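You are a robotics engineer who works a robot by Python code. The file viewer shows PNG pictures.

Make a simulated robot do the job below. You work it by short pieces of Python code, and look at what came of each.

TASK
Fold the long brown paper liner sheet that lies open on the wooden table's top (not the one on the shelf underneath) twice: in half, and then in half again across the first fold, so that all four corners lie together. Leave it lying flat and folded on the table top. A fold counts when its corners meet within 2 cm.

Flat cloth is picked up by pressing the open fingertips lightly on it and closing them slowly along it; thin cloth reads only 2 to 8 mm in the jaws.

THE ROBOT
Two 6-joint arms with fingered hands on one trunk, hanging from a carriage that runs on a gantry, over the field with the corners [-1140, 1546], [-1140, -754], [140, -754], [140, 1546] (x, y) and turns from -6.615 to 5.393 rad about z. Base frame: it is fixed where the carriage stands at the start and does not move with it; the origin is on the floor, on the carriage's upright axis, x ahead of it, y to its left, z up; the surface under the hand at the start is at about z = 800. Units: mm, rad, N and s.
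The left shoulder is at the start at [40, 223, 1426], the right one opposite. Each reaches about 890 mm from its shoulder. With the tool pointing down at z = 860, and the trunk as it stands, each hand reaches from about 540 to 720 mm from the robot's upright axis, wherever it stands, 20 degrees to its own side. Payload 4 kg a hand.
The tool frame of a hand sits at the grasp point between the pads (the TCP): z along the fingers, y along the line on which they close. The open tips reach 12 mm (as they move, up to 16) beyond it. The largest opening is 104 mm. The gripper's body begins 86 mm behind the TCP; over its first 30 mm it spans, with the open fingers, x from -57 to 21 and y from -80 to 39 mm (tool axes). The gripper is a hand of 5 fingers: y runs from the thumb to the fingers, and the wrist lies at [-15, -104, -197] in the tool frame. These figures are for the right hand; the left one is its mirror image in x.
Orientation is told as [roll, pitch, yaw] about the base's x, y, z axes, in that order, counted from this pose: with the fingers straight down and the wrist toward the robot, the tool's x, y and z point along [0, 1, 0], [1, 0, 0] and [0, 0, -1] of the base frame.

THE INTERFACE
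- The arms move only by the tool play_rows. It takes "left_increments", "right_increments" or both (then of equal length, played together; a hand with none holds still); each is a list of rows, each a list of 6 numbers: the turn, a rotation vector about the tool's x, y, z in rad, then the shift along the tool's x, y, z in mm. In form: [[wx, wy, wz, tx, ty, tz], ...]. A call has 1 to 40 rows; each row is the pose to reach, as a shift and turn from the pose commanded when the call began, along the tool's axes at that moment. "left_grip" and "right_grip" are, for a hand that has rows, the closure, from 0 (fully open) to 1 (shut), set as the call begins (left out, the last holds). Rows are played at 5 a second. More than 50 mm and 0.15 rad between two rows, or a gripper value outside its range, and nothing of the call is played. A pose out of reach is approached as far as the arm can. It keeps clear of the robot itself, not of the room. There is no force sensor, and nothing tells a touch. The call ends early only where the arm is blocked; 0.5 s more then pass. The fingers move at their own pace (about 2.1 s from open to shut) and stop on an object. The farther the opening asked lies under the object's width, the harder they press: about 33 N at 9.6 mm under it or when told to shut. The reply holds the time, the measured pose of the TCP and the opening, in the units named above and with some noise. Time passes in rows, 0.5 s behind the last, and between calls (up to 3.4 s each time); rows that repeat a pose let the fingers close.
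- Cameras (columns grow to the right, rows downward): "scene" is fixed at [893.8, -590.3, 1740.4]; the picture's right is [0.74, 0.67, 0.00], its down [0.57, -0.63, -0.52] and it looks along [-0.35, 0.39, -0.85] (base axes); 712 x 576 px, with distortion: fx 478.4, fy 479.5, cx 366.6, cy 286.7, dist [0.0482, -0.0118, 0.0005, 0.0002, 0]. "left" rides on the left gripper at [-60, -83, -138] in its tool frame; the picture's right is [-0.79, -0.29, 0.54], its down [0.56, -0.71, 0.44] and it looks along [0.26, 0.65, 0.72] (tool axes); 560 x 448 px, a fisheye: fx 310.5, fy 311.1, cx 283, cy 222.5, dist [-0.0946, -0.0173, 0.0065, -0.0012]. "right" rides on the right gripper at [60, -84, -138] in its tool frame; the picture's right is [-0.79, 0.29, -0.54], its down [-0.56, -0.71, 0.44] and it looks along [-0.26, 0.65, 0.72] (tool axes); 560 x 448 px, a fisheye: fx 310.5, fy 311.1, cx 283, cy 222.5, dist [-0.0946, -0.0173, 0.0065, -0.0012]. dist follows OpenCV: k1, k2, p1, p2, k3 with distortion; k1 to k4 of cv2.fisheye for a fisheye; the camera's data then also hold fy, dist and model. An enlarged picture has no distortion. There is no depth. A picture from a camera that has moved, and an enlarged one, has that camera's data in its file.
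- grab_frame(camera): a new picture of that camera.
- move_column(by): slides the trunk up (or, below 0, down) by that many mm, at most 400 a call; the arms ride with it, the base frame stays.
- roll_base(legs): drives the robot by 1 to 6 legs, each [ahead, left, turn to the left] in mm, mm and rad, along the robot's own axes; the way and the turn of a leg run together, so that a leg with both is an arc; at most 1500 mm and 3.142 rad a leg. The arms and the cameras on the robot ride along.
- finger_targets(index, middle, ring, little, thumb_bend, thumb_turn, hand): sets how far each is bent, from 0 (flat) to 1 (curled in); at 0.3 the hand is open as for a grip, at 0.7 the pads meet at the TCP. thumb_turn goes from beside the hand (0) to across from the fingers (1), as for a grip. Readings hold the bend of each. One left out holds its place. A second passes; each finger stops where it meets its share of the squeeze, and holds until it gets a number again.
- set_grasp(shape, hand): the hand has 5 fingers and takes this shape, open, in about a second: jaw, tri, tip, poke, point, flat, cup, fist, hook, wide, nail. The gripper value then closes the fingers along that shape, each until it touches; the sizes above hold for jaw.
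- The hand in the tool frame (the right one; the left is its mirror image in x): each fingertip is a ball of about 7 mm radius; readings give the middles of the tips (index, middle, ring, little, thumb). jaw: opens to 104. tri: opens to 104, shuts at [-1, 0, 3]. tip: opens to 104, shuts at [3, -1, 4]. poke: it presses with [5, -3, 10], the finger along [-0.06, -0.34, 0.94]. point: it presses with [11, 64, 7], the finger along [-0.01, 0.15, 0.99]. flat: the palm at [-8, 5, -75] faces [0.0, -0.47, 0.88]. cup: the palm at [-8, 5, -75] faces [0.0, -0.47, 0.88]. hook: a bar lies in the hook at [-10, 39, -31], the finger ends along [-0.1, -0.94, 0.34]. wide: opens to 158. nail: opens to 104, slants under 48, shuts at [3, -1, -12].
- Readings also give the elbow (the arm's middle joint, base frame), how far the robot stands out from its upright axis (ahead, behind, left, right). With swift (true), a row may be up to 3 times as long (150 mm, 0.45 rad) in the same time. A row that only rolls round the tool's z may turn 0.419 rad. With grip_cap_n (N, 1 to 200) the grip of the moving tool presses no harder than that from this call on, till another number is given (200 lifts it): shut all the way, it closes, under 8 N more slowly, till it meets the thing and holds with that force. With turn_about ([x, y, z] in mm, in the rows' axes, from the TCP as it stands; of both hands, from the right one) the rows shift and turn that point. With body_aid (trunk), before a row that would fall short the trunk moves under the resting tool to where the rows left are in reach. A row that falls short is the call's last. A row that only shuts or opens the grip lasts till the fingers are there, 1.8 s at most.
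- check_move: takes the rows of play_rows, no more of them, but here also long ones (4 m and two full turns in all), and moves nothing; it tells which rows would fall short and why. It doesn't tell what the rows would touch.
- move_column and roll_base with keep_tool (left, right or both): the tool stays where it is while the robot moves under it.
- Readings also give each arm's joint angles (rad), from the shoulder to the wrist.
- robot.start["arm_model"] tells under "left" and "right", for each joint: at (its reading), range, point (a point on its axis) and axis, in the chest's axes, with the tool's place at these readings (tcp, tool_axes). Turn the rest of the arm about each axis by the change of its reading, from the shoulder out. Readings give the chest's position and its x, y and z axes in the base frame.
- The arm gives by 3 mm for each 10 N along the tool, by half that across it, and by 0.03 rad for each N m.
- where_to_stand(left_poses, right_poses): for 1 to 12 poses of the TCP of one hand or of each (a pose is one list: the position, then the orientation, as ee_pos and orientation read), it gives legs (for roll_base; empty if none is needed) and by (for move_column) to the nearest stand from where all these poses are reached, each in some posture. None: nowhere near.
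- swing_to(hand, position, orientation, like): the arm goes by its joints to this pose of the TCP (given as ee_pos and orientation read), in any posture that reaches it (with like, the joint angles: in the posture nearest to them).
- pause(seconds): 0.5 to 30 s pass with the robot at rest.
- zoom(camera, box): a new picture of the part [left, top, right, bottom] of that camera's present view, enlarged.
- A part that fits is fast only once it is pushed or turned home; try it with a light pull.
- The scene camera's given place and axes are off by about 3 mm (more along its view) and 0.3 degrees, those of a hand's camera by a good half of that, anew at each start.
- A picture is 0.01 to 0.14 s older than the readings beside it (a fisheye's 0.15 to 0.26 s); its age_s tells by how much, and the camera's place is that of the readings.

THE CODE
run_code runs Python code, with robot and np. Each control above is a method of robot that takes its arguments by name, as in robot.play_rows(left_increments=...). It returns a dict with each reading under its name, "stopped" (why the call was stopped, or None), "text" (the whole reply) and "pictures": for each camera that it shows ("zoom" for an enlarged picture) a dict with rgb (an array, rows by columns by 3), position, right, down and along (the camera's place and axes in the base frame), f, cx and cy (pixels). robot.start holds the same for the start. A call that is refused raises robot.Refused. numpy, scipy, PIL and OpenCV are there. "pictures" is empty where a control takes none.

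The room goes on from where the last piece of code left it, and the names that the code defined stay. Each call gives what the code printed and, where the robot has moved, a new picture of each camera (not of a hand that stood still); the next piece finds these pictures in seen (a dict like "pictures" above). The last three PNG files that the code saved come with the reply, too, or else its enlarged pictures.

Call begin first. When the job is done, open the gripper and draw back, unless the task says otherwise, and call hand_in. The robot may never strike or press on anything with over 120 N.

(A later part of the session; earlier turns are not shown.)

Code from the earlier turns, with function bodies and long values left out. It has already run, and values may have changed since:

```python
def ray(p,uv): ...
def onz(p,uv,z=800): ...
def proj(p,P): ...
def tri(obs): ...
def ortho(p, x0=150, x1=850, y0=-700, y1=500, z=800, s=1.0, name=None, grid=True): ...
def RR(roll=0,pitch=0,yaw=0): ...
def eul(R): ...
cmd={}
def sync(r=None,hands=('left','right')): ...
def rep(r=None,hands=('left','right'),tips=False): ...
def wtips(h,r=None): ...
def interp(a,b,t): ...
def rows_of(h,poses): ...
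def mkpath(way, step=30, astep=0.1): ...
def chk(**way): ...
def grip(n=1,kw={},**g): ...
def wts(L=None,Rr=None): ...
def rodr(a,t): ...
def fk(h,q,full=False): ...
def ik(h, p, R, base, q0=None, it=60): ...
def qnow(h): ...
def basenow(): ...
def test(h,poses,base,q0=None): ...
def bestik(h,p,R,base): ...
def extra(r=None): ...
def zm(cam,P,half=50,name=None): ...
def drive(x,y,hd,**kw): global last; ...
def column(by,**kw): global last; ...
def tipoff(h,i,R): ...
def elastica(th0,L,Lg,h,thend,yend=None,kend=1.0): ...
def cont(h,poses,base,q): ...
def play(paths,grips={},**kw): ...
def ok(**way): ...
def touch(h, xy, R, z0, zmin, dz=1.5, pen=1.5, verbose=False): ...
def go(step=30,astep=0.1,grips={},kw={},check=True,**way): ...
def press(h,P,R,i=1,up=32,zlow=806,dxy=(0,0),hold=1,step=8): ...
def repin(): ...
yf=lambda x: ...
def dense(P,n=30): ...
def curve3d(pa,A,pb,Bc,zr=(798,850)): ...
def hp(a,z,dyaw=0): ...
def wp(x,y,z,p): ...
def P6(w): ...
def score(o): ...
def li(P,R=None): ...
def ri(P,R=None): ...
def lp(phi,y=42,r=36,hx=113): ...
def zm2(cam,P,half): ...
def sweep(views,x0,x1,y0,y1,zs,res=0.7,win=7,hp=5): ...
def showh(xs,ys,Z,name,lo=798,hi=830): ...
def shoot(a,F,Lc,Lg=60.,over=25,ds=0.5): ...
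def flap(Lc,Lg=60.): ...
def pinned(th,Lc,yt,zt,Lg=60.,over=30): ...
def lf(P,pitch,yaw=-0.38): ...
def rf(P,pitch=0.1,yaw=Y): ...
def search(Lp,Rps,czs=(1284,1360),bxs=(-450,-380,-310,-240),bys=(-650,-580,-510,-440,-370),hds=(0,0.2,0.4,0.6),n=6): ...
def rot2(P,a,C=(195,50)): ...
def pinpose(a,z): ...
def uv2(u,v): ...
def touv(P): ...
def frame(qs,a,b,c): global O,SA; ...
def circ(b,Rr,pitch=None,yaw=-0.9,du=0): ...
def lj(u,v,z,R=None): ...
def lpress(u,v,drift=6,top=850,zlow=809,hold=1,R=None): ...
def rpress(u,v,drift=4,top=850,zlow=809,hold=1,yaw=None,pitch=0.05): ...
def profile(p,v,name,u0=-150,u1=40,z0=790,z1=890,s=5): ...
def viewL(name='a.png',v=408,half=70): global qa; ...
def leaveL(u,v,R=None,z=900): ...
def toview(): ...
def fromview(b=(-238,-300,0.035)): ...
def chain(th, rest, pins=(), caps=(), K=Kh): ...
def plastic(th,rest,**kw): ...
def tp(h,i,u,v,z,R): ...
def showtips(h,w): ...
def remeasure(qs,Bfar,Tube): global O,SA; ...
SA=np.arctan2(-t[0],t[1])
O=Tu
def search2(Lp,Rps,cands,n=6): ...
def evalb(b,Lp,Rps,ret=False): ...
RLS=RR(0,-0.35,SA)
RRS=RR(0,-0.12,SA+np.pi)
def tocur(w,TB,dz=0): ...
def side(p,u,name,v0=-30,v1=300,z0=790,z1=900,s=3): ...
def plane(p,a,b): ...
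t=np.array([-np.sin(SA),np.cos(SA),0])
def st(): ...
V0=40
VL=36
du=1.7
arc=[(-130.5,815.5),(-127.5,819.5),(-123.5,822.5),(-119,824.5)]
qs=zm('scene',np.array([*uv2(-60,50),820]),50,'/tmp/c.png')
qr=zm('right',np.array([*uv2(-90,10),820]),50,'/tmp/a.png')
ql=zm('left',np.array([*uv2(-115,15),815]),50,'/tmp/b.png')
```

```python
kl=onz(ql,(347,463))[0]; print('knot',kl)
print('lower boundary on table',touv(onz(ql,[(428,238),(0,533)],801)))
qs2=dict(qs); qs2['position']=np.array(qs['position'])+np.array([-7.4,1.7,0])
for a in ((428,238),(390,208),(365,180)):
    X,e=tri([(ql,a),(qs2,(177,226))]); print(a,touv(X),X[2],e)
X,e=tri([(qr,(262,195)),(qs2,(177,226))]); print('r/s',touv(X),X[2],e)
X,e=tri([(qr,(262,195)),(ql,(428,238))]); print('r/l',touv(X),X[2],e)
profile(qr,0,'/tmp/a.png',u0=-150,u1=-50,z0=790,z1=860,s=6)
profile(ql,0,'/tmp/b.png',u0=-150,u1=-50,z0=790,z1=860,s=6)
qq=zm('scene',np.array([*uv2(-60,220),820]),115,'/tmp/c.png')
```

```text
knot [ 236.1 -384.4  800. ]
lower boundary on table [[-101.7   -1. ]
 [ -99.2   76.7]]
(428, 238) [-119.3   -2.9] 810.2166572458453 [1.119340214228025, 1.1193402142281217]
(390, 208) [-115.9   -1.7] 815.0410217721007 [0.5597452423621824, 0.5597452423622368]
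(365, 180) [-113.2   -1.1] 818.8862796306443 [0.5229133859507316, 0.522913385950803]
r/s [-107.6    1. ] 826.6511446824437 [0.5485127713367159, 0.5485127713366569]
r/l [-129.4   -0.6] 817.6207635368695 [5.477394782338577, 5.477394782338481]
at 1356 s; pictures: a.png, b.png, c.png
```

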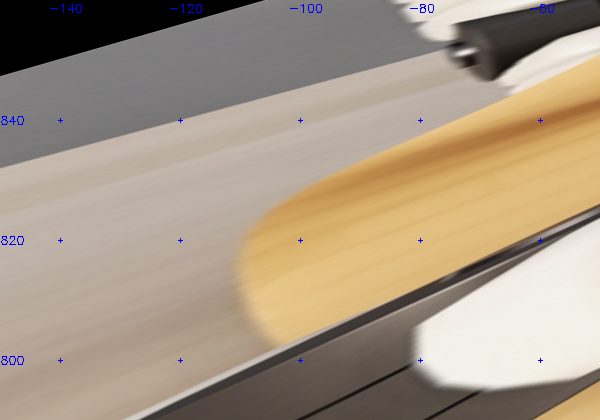

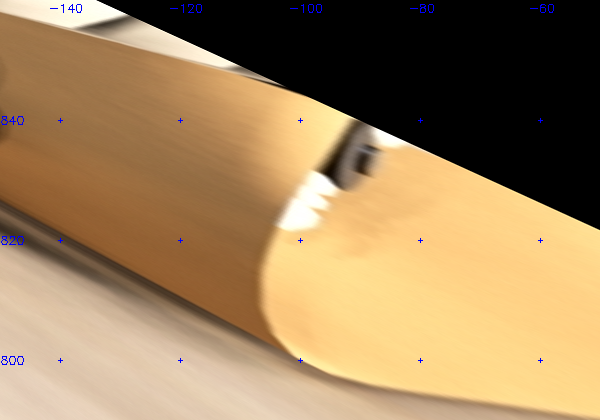

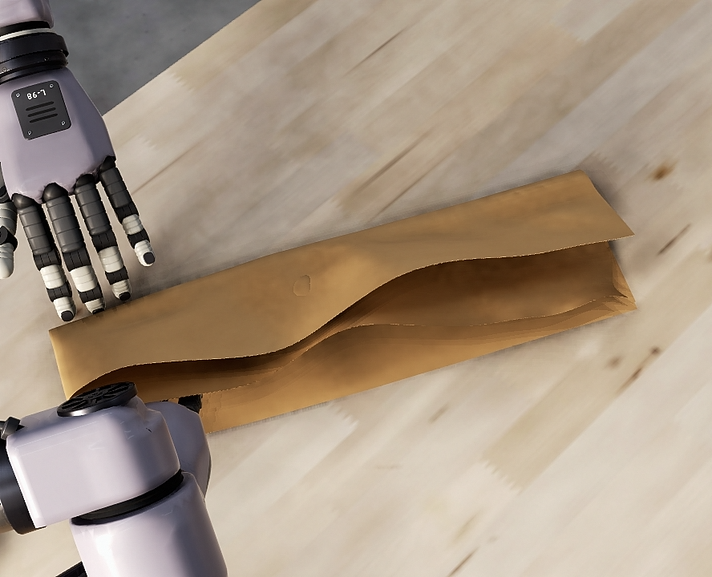

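```python
arc=[(-115,825.5),(-111,826),(-107,825.5)]
go(left=[tp('left',1,u+du,VL,z,RLS) for u,z in arc],step=4)
st()
qr=zm('right',np.array([*uv2(-90,10),820]),50)
ql=zm('left',np.array([*uv2(-105,5),815]),50,'/tmp/a.png')
profile(ql,0,'/tmp/b.png',u0=-150,u1=-50,z0=790,z1=860,s=6)
qq=zm('scene',np.array([*uv2(-60,220),820]),115,'/tmp/c.png')
```

```text
left [[-106.8, 15.1, 826.3], [-107.3, 36.6, 825.2], [-108.8, 57.3, 828.5], [-113.0, 82.8, 851.4], [-125.9, -15.2, 872.2]]
right [[-60.9, 14.8, 807.5], [-74.3, 39.5, 808.1], [-62.6, 64.8, 807.4], [-35.7, 86.2, 811.3], [-22.0, -10.8, 828.7]]
at 1358 s; pictures: scene, left, a.png, b.png, c.png
```

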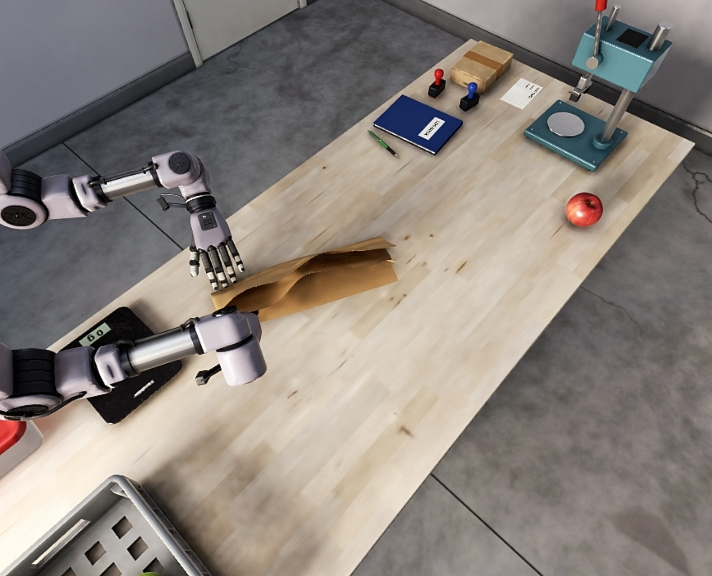

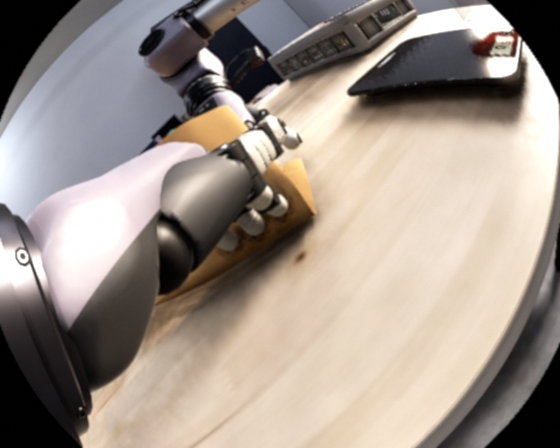

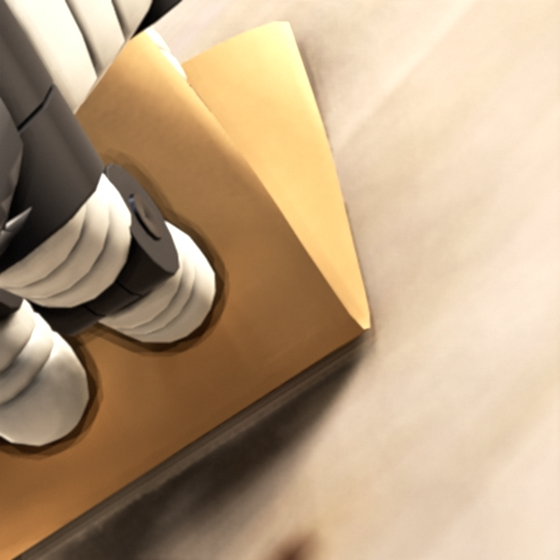

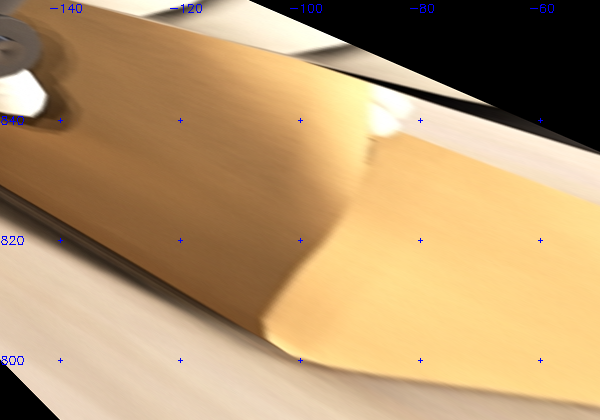

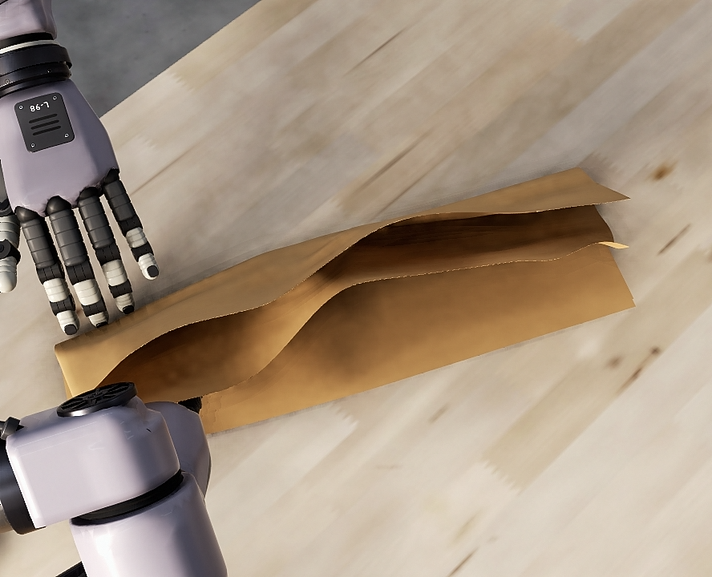

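```python
arc=[(-113,826),(-122,826),(-132,826),(-145,830)]
go(left=[tp('left',1,u+du,VL,z,RLS) for u,z in arc],step=5)
st()
ql=zm('left',np.array([*uv2(-105,5),815]),50,'/tmp/a.png')
profile(ql,0,'/tmp/b.png',u0=-150,u1=-50,z0=790,z1=860,s=6)
qq=zm('scene',np.array([*uv2(-60,220),820]),115,'/tmp/c.png')
```

```text
left [[-144.9, 15.0, 831.4], [-143.9, 36.5, 830.5], [-147.0, 57.2, 833.5], [-151.1, 82.8, 856.4], [-164.0, -15.1, 877.3]]
right [[-61.5, 14.4, 808.1], [-74.1, 39.3, 807.9], [-62.7, 64.9, 807.5], [-35.6, 86.1, 811.0], [-21.7, -10.9, 828.7]]
at 1361 s; pictures: scene, left, a.png, b.png, c.png
```

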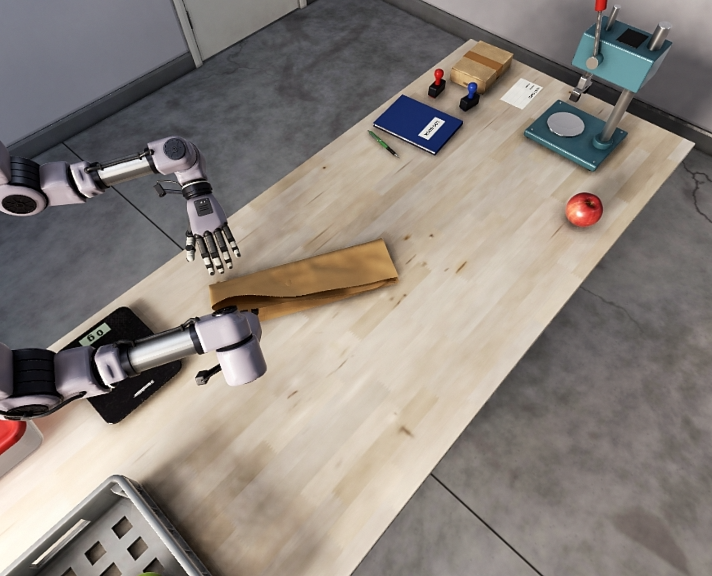

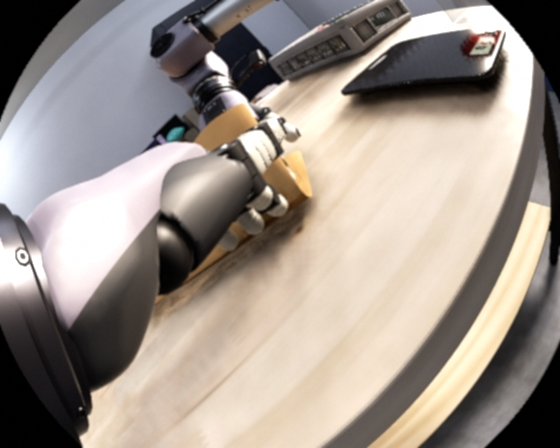

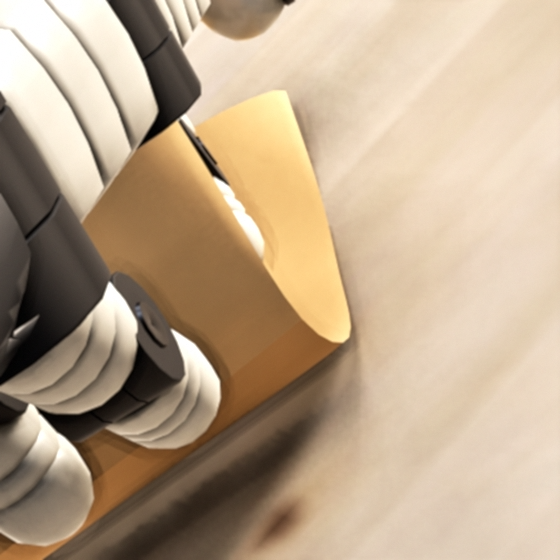

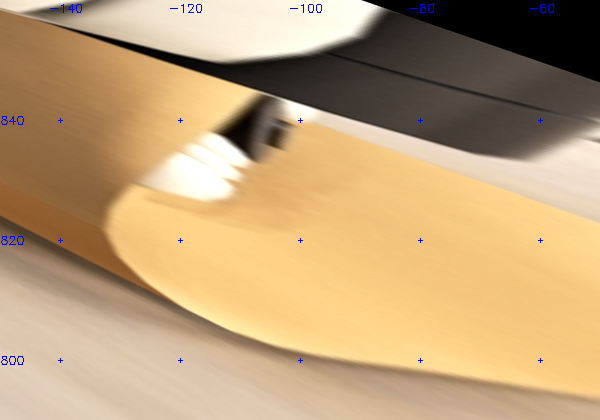

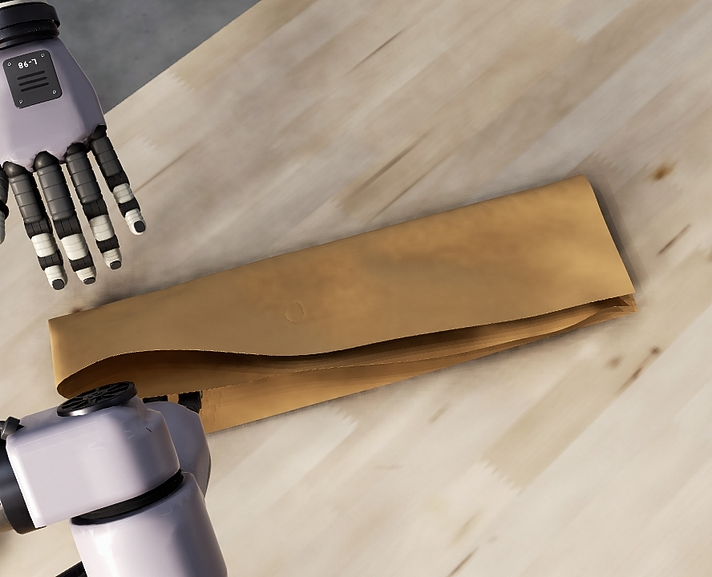

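```python
go(right=[tp('right',1,-73,V0,810,RRS),tp('right',1,-72,V0,814,RRS),tp('right',1,-55,V0,817,RRS),tp('right',1,-30,V0,822,RRS),tp('right',1,0,V0,828,RRS),tp('right',1,30,V0,830,RRS)],step=6)
go(right=[tp('right',1,50,V0,860,RRS),tp('right',1,30,190,915,RRS)],left=[tp('left',1,-170,VL,850,RLS),tp('left',1,-175,110,870,RLS)])
q=zm('right',np.array([*uv2(-10,70),835]),110)
side(q,0,'/tmp/b.png')
ql=zm('left',np.array([*uv2(-110,40),815]),80,'/tmp/a.png')
qq=zm('scene',np.array([*uv2(-60,220),820]),115,'/tmp/c.png')
```

```text
at 1368 s; pictures: scene, right, left, b.png, a.png, c.png
```

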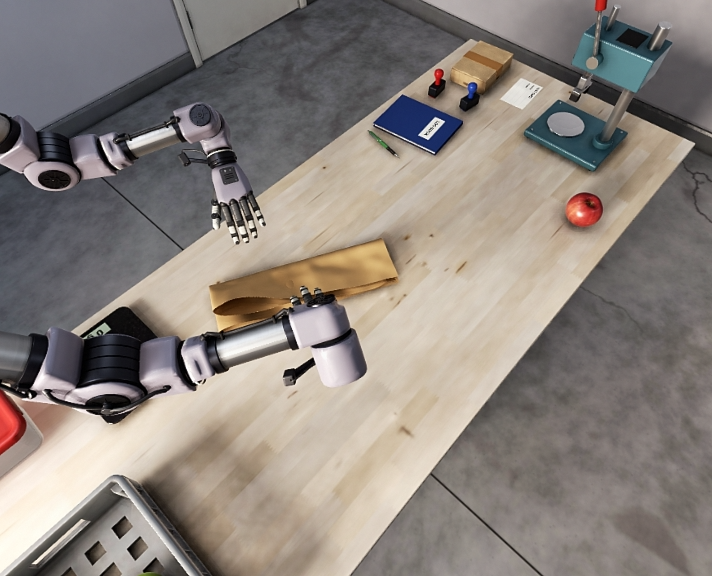

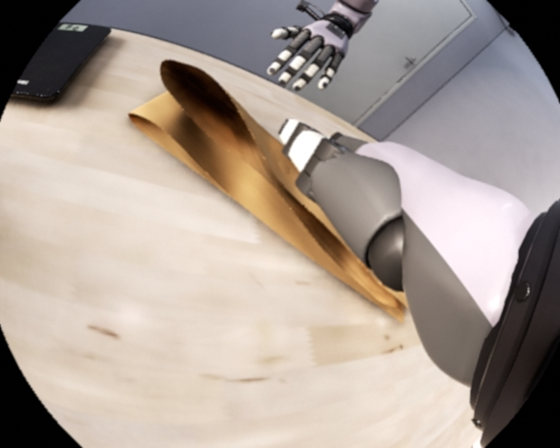

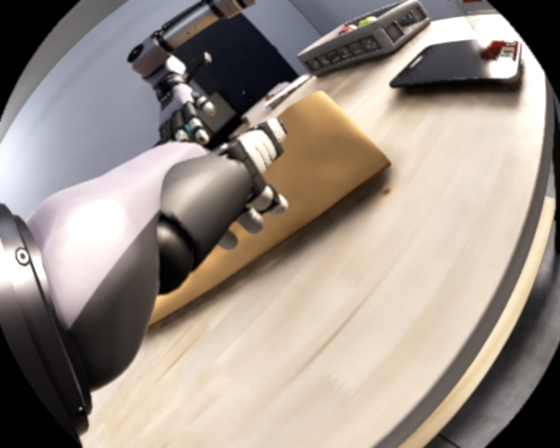

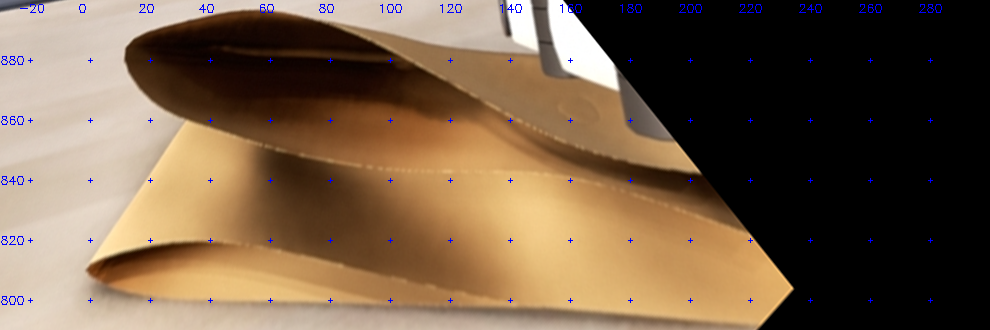

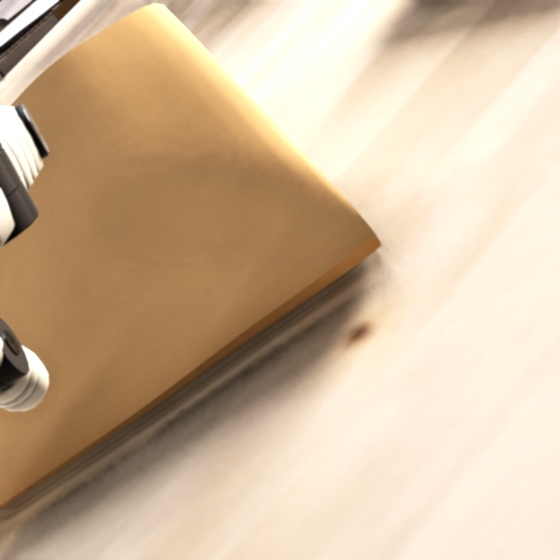

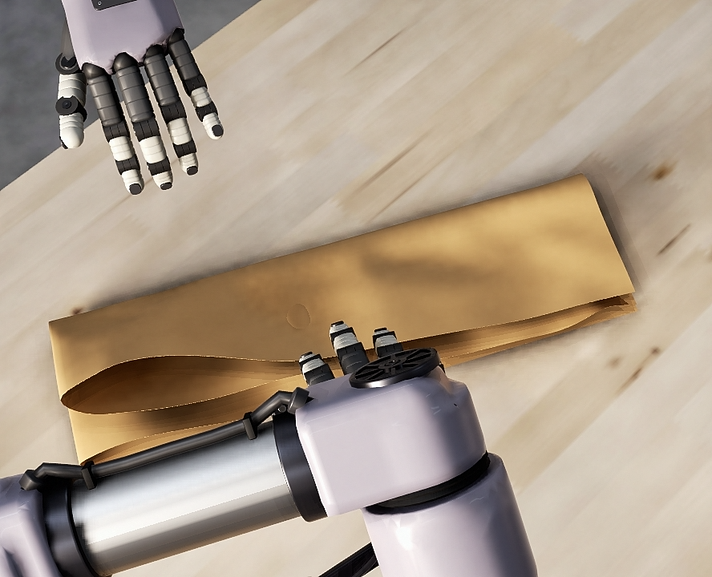

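```python
qs=qq; qs2=dict(qs); qs2['position']=np.array(qs['position'])+np.array([-7.4,1.7,0])
print('knots',onz(ql,(360,333)),onz(qs2,(78,311)))
X,e=tri([(ql,(381,243)),(qs2,(49,322))]); print('corner',touv(X),X[2],e)
n1,d1=plane(ql,(381,243),(0,496)); n2,d2=plane(qs2,(49,322),(260,258))
for v in (0,50,100,150):
    X=np.linalg.solve(np.array([n1,n2,t]),[d1,d2,v+t[:2]@O]); print(v,touv(X),X[2])
print('spine sil', touv(onz(qs2,[(260,258),(400,221),(586,174)],815)))
print('far corner',touv(onz(qs2,[(636,312)],801)))
qm=zm('scene',onz(qs,(298,317),840)[0],25,'/tmp/a.png')
```

```text
knots [[ 236.9 -383.6  800. ]] [[ 236.3 -382.   800. ]]
corner [-124.3    1. ] 813.8655628727274 [0.39193815445236774, 0.39193815445242325]
0 [-124.3    0. ] 813.8360021810804
50 [-123.6   50. ] 814.5094588962575
100 [-122.9  100. ] 815.1829156114344
150 [-122.2  150. ] 815.8563723266113
spine sil [[-122.7  159.8]
 [-117.3  268.7]
 [-107.9  417.9]]
far corner [[ 15.  408.7]]
at 1368 s; pictures: a.png
```

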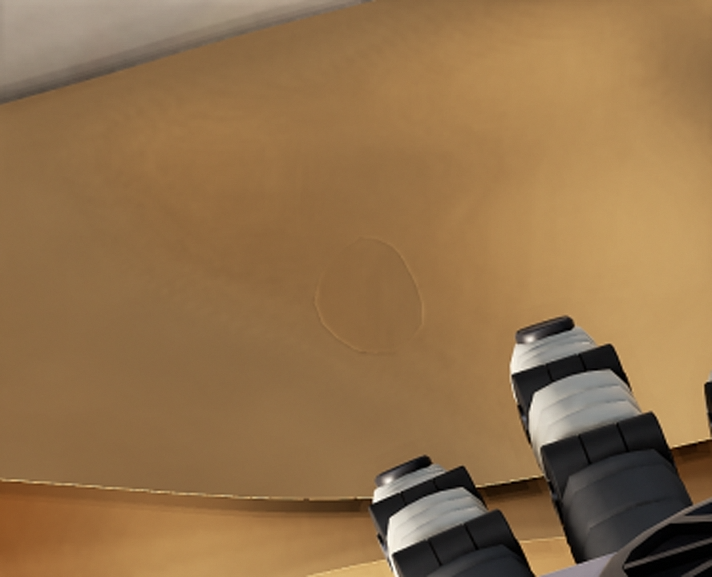

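```python
def lp(u,v,drift=4,top=850,zlow=809.5,hold=2,R=None):
    R=RLS if R is None else R
    cur=touv(wtips('left')[1]); z=wtips('left')[1][2]
    if z<top-3: go(left=[tp('left',1,cur[0]+2,cur[1],top,R)],step=8)
    go(left=[tp('left',1,u+drift,v,top,R)],step=20)
    path=mkpath({'left':[tp('left',1,u,v,815,R)]},6)['left']+[tp('left',1,u,v,(815+zlow)/2,R)]+[tp('left',1,u,v,zlow,R)]*hold
    play({'left':path})
    T=wtips('left')[:3]; print('press',u,v,np.c_[touv(T),T[:,2]].round(1).tolist())
go(right=[tp('right',1,90,190,930,RRS)])
last=robot.finger_targets(index=0.31,middle=0.3,ring=0.37,hand='left'); sync(hands=('left',))
showtips('left',tp('left',1,-108,35,810,RLS))
lp(-107,33,zlow=808.5)
q=zm('right',np.array([*uv2(-30,70),825]),90,'/tmp/b.png')
qq=zm('scene',np.array([*uv2(-60,100),820]),70,'/tmp/c.png')
```

```text
left [[-110.2, 13.4, 811.0], [-108.0, 35.0, 810.0], [-118.5, 54.3, 811.5], [-115.1, 81.4, 835.7], [-128.2, -16.5, 857.0]]
press -107 33 [[-108.6, 13.0, 812.4], [-107.3, 34.1, 811.4], [-118.1, 53.6, 812.7]]
at 1374 s; pictures: scene, right, left, b.png, c.png
```

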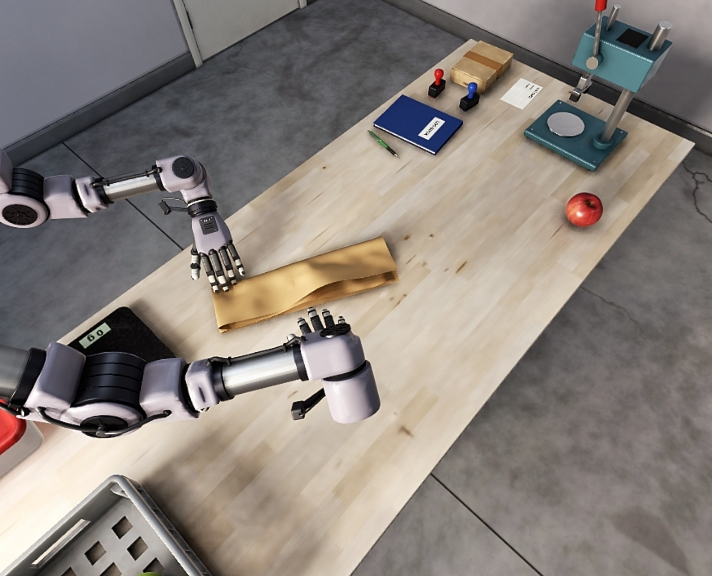

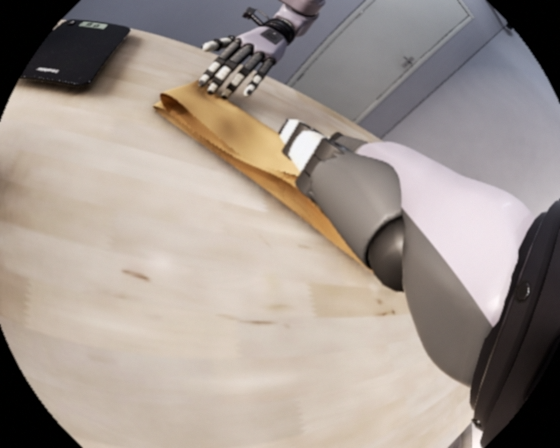

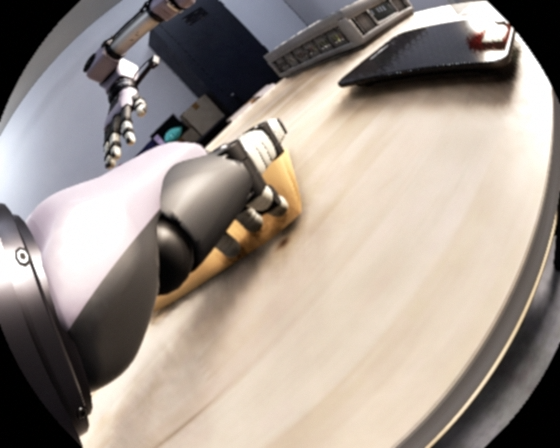

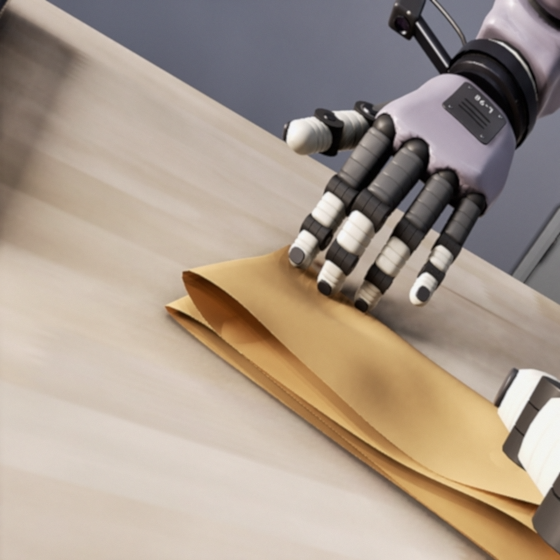

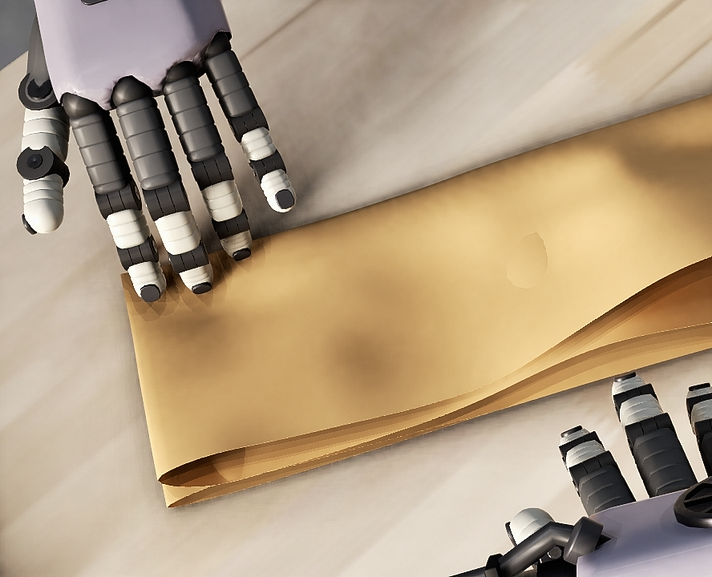

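```python
RRI=RR(-0.25,0.1,SA+np.pi)
showtips('right',tp('right',0,-10,17,811,RRI))
W=[tp('right',0,-10,17,860,RRI),tp('right',0,-10,17,811,RRI),tp('right',0,-70,17,811,RRI)]
print(ok(right=W))
o=evalb((*last['robot x, y, heading'],last['chest position'][2]),[cmd['left']],W); print(o['right'])
```

```text
right [[-10.0, 17.0, 811.0], [-23.8, 41.6, 814.8], [-12.8, 66.1, 823.2], [12.0, 85.1, 837.4], [23.9, -13.7, 833.6]]
right hand would fall short: row 3 (row 3: the arm would meet the robot's body; short by 20.0 mm and 0.0 rad; another posture of the arm reaches the last pose; with body_aid the robot looks for a plac
(np.float64(-0.2544883987450737), 0.14694160125492634, 0.000262191804695288, array([-0. , -0.2,  1.7,  0.3, -1.5, -1.7]), array([ 247., -756., 1029.]))
at 1378 s; pictures: scene
```

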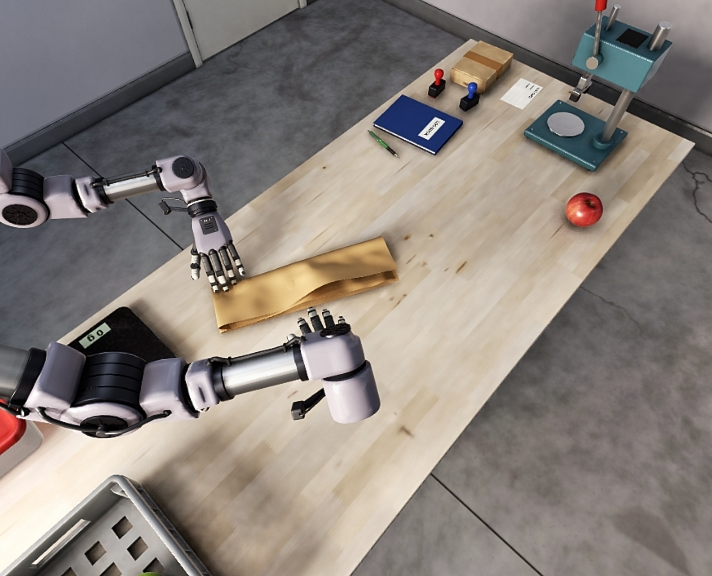

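```python
RRI=RR(-0.2,-0.08,SA+np.pi)
showtips('right',tp('right',0,-10,17,811,RRI))
print(ok(right=[tp('right',0,-10,17,860,RRI),tp('right',0,-10,17,811,RRI),tp('right',0,-66,17,811,RRI)]))
def rp(u,v,i=0,top=845,zlow=809.5,hold=2,R=None,dv=0,du_=0):
    R=RRI if R is None else R
    cur=touv(wtips('right')[i]); z=wtips('right')[i][2]
    if z<top-3: go(right=[tp('right',i,cur[0],cur[1],top,R)],step=8)
    go(right=[tp('right',i,u+du_,v+dv,top,R)],step=20)
    path=mkpath({'right':[tp('right',i,u,v,815,R)]},6)['right']+[tp('right',i,u,v,(815+zlow)/2,R)]+[tp('right',i,u,v,zlow,R)]*hold
    play({'right':path})
    T=wtips('right')[:3]; print('press',u,v,np.c_[touv(T),T[:,2]].round(1).tolist())
go(right=[tp('right',0,-20,30,880,RRI)])
rp(-62,17)
qq=zm('scene',np.array([*uv2(-60,100),820]),70,'/tmp/c.png')
q=zm('right',np.array([*uv2(-30,5),815]),70,'/tmp/b.png')
```

```text
right [[-10.0, 17.0, 811.0], [-23.0, 41.8, 816.0], [-10.8, 66.6, 821.1], [16.1, 86.2, 829.6], [27.5, -12.7, 828.7]]
every row is in reach
press -62 17 [[-62.1, 16.5, 810.2], [-74.9, 41.4, 815.1], [-62.5, 66.1, 820.1]]
at 1388 s; pictures: scene, right, c.png, b.png
```

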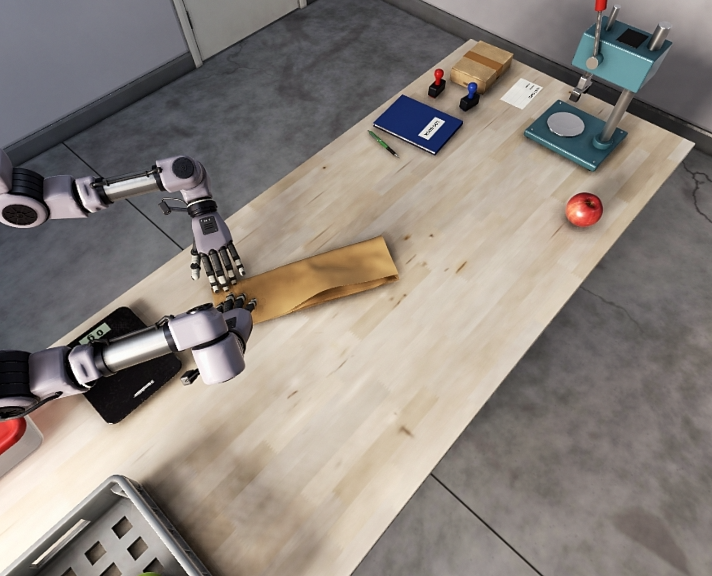

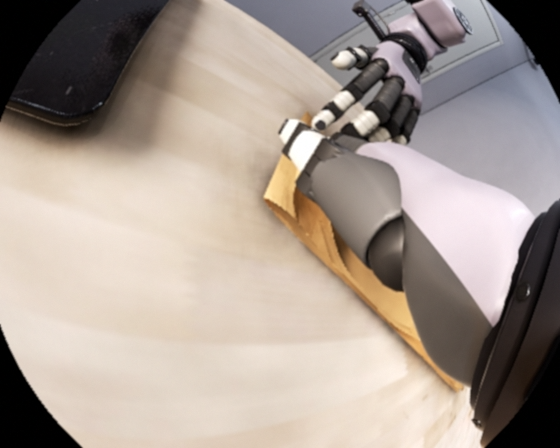

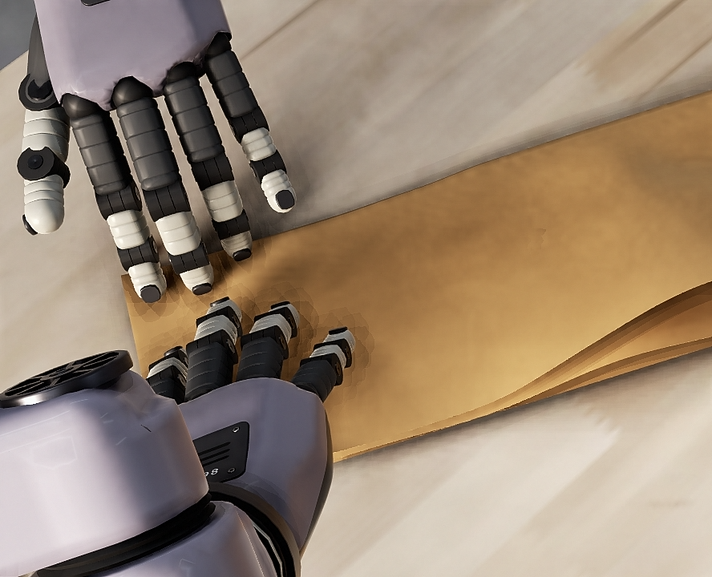

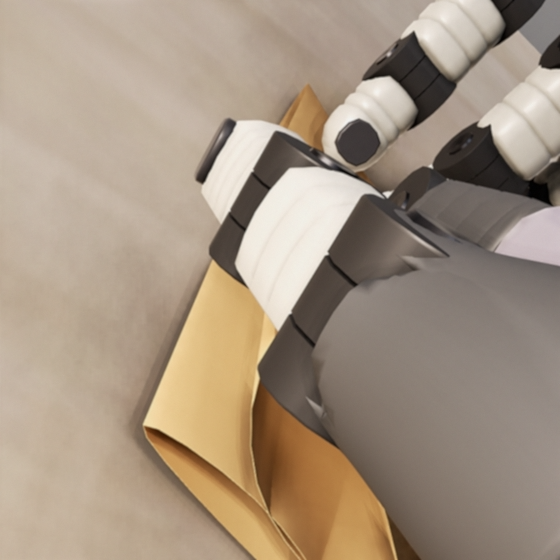

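```python
rp(-41,17,top=828)
rp(-21,17,top=828)
rp(-4,17,top=828)
qq=zm('scene',np.array([*uv2(-60,100),820]),70,'/tmp/c.png')
q=zm('right',np.array([*uv2(-30,5),815]),70,'/tmp/b.png')
```

```text
press -41 17 [[-41.8, 15.0, 811.1], [-54.7, 39.9, 816.0], [-42.3, 64.6, 821.0]]
press -21 17 [[-21.1, 15.3, 811.6], [-33.8, 40.5, 815.6], [-21.4, 65.2, 820.5]]
press -4 17 [[-2.8, 16.8, 810.5], [-15.2, 42.1, 814.5], [-2.8, 66.8, 819.5]]
at 1403 s; pictures: scene, right, c.png, b.png
```

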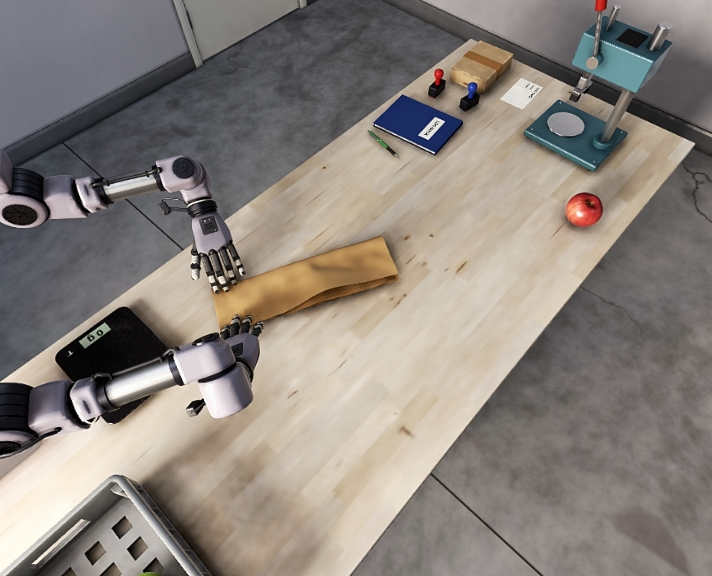

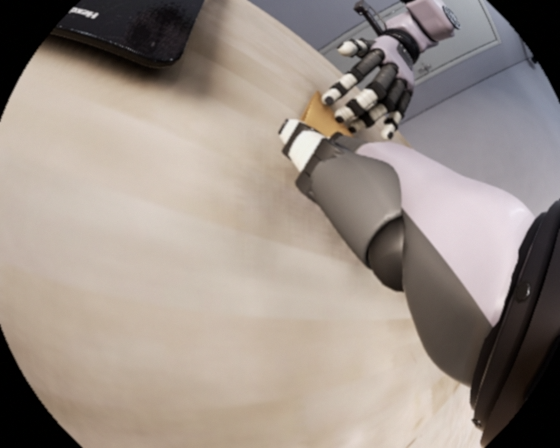

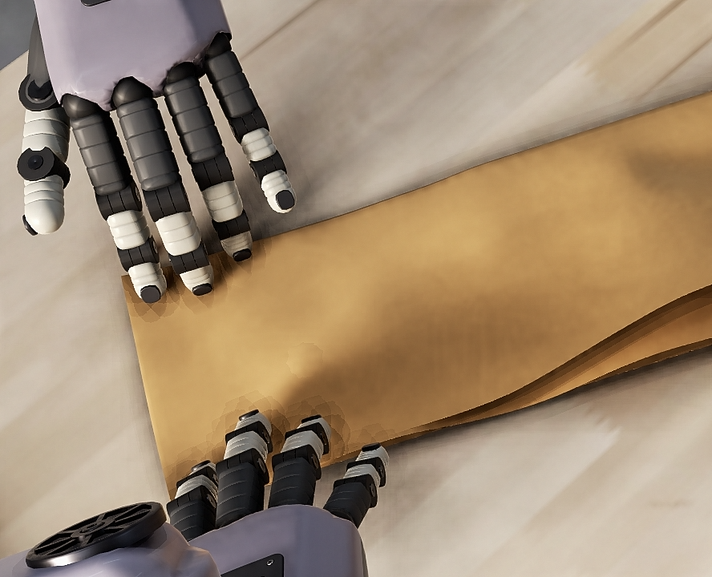

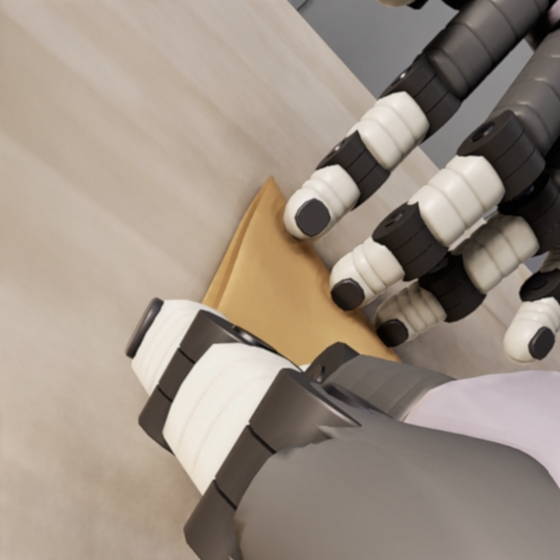

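```python
go(right=[tp('right',0,-4,17,820,RRI),tp('right',0,0,17,850,RRI)],step=6)
go(right=[tp('right',1,30,190,915,RRS)])
cur=touv(wtips('left')[1])
go(left=[tp('left',1,-107,33,816,RLS),tp('left',1,-110,33,830,RLS),tp('left',1,-125,33,860,RLS)],step=5)
last=robot.finger_targets(index=0.31,middle=0.3,ring=0.31,hand='left'); sync(hands=('left',))
q=zm('right',np.array([*uv2(-10,70),835]),110)
side(q,0,'/tmp/b.png')
qq=zm('scene',np.array([*uv2(-60,220),820]),115,'/tmp/c.png')
```

```text
at 1414 s; pictures: scene, right, left, b.png, c.png
```

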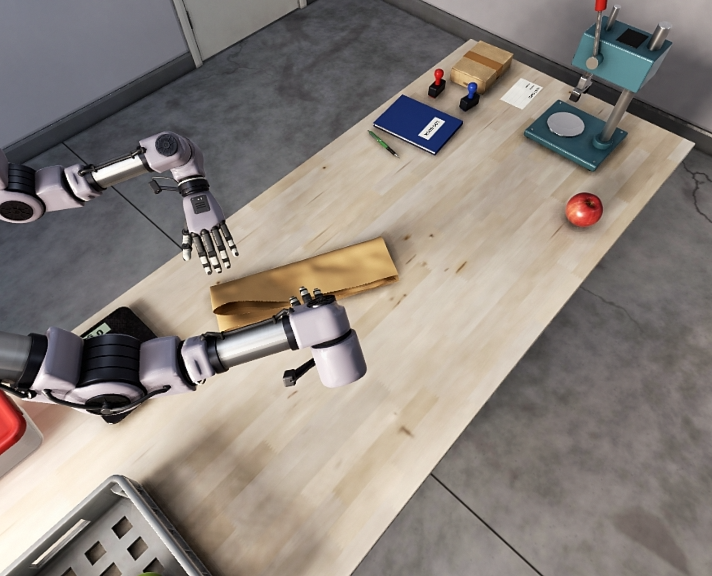

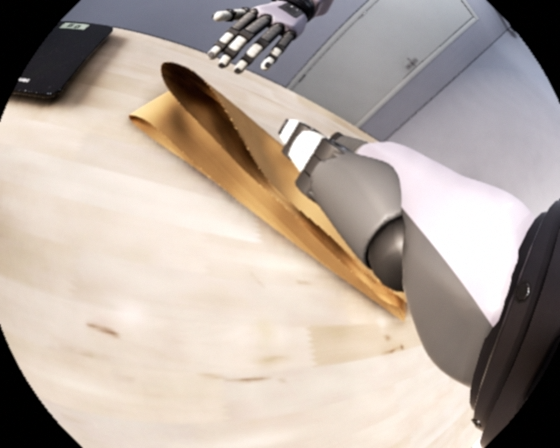

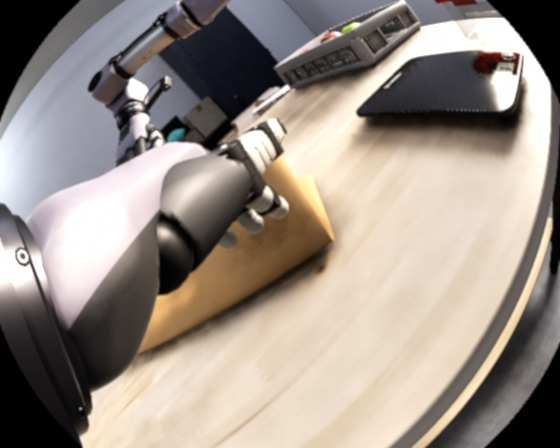

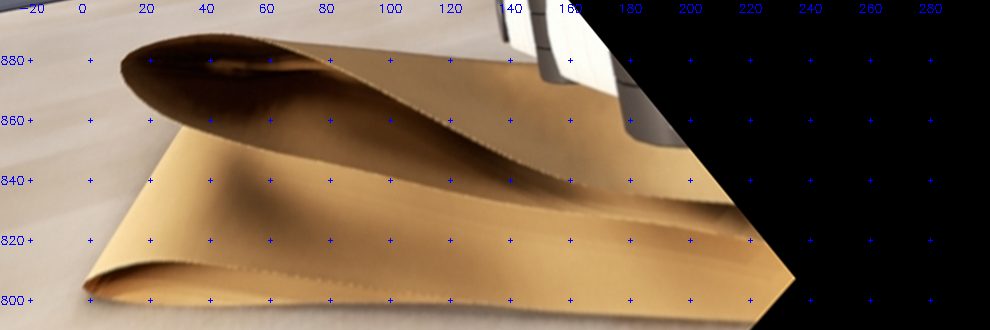

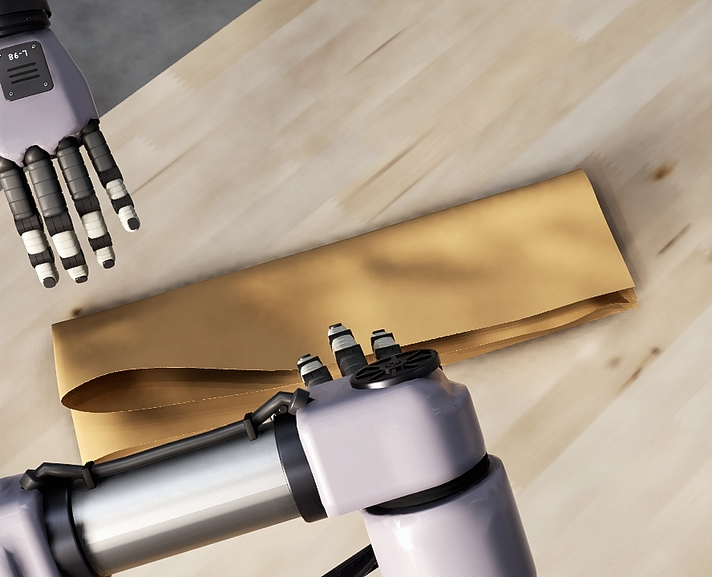

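```python
go(left=[tp('left',1,-175,150,880,RLS),tp('left',1,-170,250,890,RLS)],right=[tp('right',1,90,150,900,RRS),tp('right',1,110,60,900,RRS)])
ql=zm('left',np.array([*uv2(-115,150),815]),130,'/tmp/a.png')
qq=zm('scene',np.array([*uv2(-60,205),820]),105,'/tmp/c.png')
print(touv(ql['position']),ql['position'][2])
```

```text
left hand would fall short: row 2 (row 2: the arm is stretched; short by 11.0 mm and 0.0 rad; the last pose is in reach with the trunk moved by -150.0 mm; with body_aid the robot looks for a place fro
Traceback (most recent call last):
  File "code257", line 1, in <module>
    go(left=[tp('left',1,-175,150,880,RLS),tp('left',1,-170,250,890,RLS)],right=[tp('right',1,90,150,900,RRS),tp('right',1,110,60,900,RRS)])
    ~~^^^^^^^^^^^^^^^^^^^^^^^^^^^^^^^^^^^^^^^^^^^^^^^^^^^^^^^^^^^^^^^^^^^^^^^^^^^^^^^^^^^^^^^^^^^^^^^^^^^^^^^^^^^^^^^^^^^^^^^^^^^^^^^^^^^^^^
  File "code36", line 6, in go
    if 'every row' not in t: print(t); raise RuntimeError('not in reach')
                                       ^^^^^^^^^^^^^^^^^^^^^^^^^^^^^^^^^^
RuntimeError: not in reach
at 1414 s; pictures: scene
```

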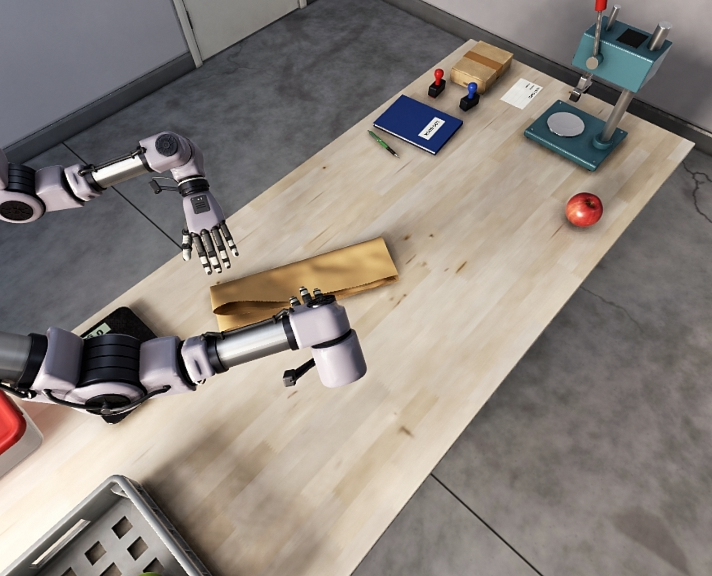

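```python
RRS=RR(0,-0.18,SA+np.pi)
for b in ((135,-680,1.1,1260),(135,-700,1.1,1230),(135,-680,1.12,1220),(135,-660,1.1,1270)):
  for v in (100,200,300):
    Lp=[tp('left',1,-140,v,816,RLS),tp('left',1,-102,v,823,RLS)]
    Rps=[tp('right',1,20,v,815,RRS),tp('right',1,-72,v,808,RRS)]
    o=evalb(b,Lp,Rps); print(b,v,[(round(o[h][0],2),round(o[h][1],2),round(o[h][2],3),o[h][4].tolist()) for h in o])
```

```text
(135, -680, 1.1, 1260) 100 [(np.float64(-0.08), 0.21, 0.0, [-2.0, -523.0, 918.0]), (np.float64(-0.03), 0.2, 0.0, [362.0, -705.0, 917.0])]
(135, -680, 1.1, 1260) 200 [(np.float64(-0.06), 0.28, 0.0, [34.0, -432.0, 943.0]), (np.float64(-0.02), 0.25, 0.0, [408.0, -618.0, 944.0])]
(135, -680, 1.1, 1260) 300 [(np.float64(-0.04), 0.36, 0.0, [76.0, -337.0, 1011.0]), (np.float64(-0.02), 0.37, 0.0, [459.0, -522.0, 1019.0])]
(135, -700, 1.1, 1230) 100 [(np.float64(-0.05), 0.17, 0.0, [-4.0, -517.0, 890.0]), (np.float64(-0.06), 0.14, 0.0, [362.0, -701.0, 891.0])]
(135, -700, 1.1, 1230) 200 [(np.float64(-0.03), 0.24, 0.0, [35.0, -431.0, 921.0]), (np.float64(-0.04), 0.21, 0.0, [410.0, -618.0, 923.0])]
(135, -700, 1.1, 1230) 300 [(np.float64(-0.02), 0.36, 0.0, [77.0, -340.0, 997.0]), (np.float64(-0.03), 0.34, 0.0, [461.0, -527.0, 1005.0])]
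(135, -680, 1.12, 1220) 100 [(np.float64(-0.12), 0.11, 0.0, [11.0, -520.0, 881.0]), (np.float64(0.01), 0.14, 0.001, [373.0, -705.0, 877.0])]
(135, -680, 1.12, 1220) 200 [(np.float64(-0.09), 0.19, 0.0, [41.0, -431.0, 907.0]), (np.float64(0.01), 0.19, 0.0, [415.0, -619.0, 903.0])]
(135, -680, 1.12, 1220) 300 [(np.float64(-0.07), 0.32, 0.0, [76.0, -342.0, 972.0]), (np.float64(0.0), 0.27, 0.0, [457.0, -531.0, 967.0])]
(135, -660, 1.1, 1270) 100 [(np.float64(-0.12), 0.21, 0.0, [1.0, -525.0, 928.0]), (np.float64(0.01), 0.23, 0.0, [363.0, -707.0, 925.0])]
(135, -660, 1.1, 1270) 200 [(np.float64(-0.09), 0.28, 0.001, [34.0, -432.0, 946.0]), (np.float64(0.0), 0.27, 0.0, [407.0, -618.0, 947.0])]
(135, -660, 1.1, 1270) 300 [(np.float64(-0.06), 0.34, 0.0, [73.0, -337.0, 1004.0]), (np.float64(-0.0), 0.35, 0.001, [455.0, -522.0, 1011.0])]
at 1414 s; pictures: none, as the robot has not moved
```

```python
go(left=[tp('left',1,-190,100,960,RLS)],right=[tp('right',1,40,120,960,RRS)])
drive(135,-690,1.1)
column(1300-last['chest position'][2])
go(left=[tp('left',1,-170,250,890,RLS)],right=[tp('right',1,110,60,900,RRS)])
ql=zm('left',np.array([*uv2(-115,150),815]),130,'/tmp/a.png')
qq=zm('scene',np.array([*uv2(-60,205),820]),105,'/tmp/c.png')
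print(touv(ql['position']),ql['position'][2],last['right_elbow'],last['left_elbow'])
```

```text
base [139.3, -689.5, 1.102] [137.4, -688.6, 1360.1] None
chest [137.1, -688.1, 1302.6] None
[-352.1  179.6] 974.6 [555.6, -854.9, 1041.5] [3.9, -362.3, 1019.3]
at 1420 s; pictures: scene, right, left, a.png, c.png
```

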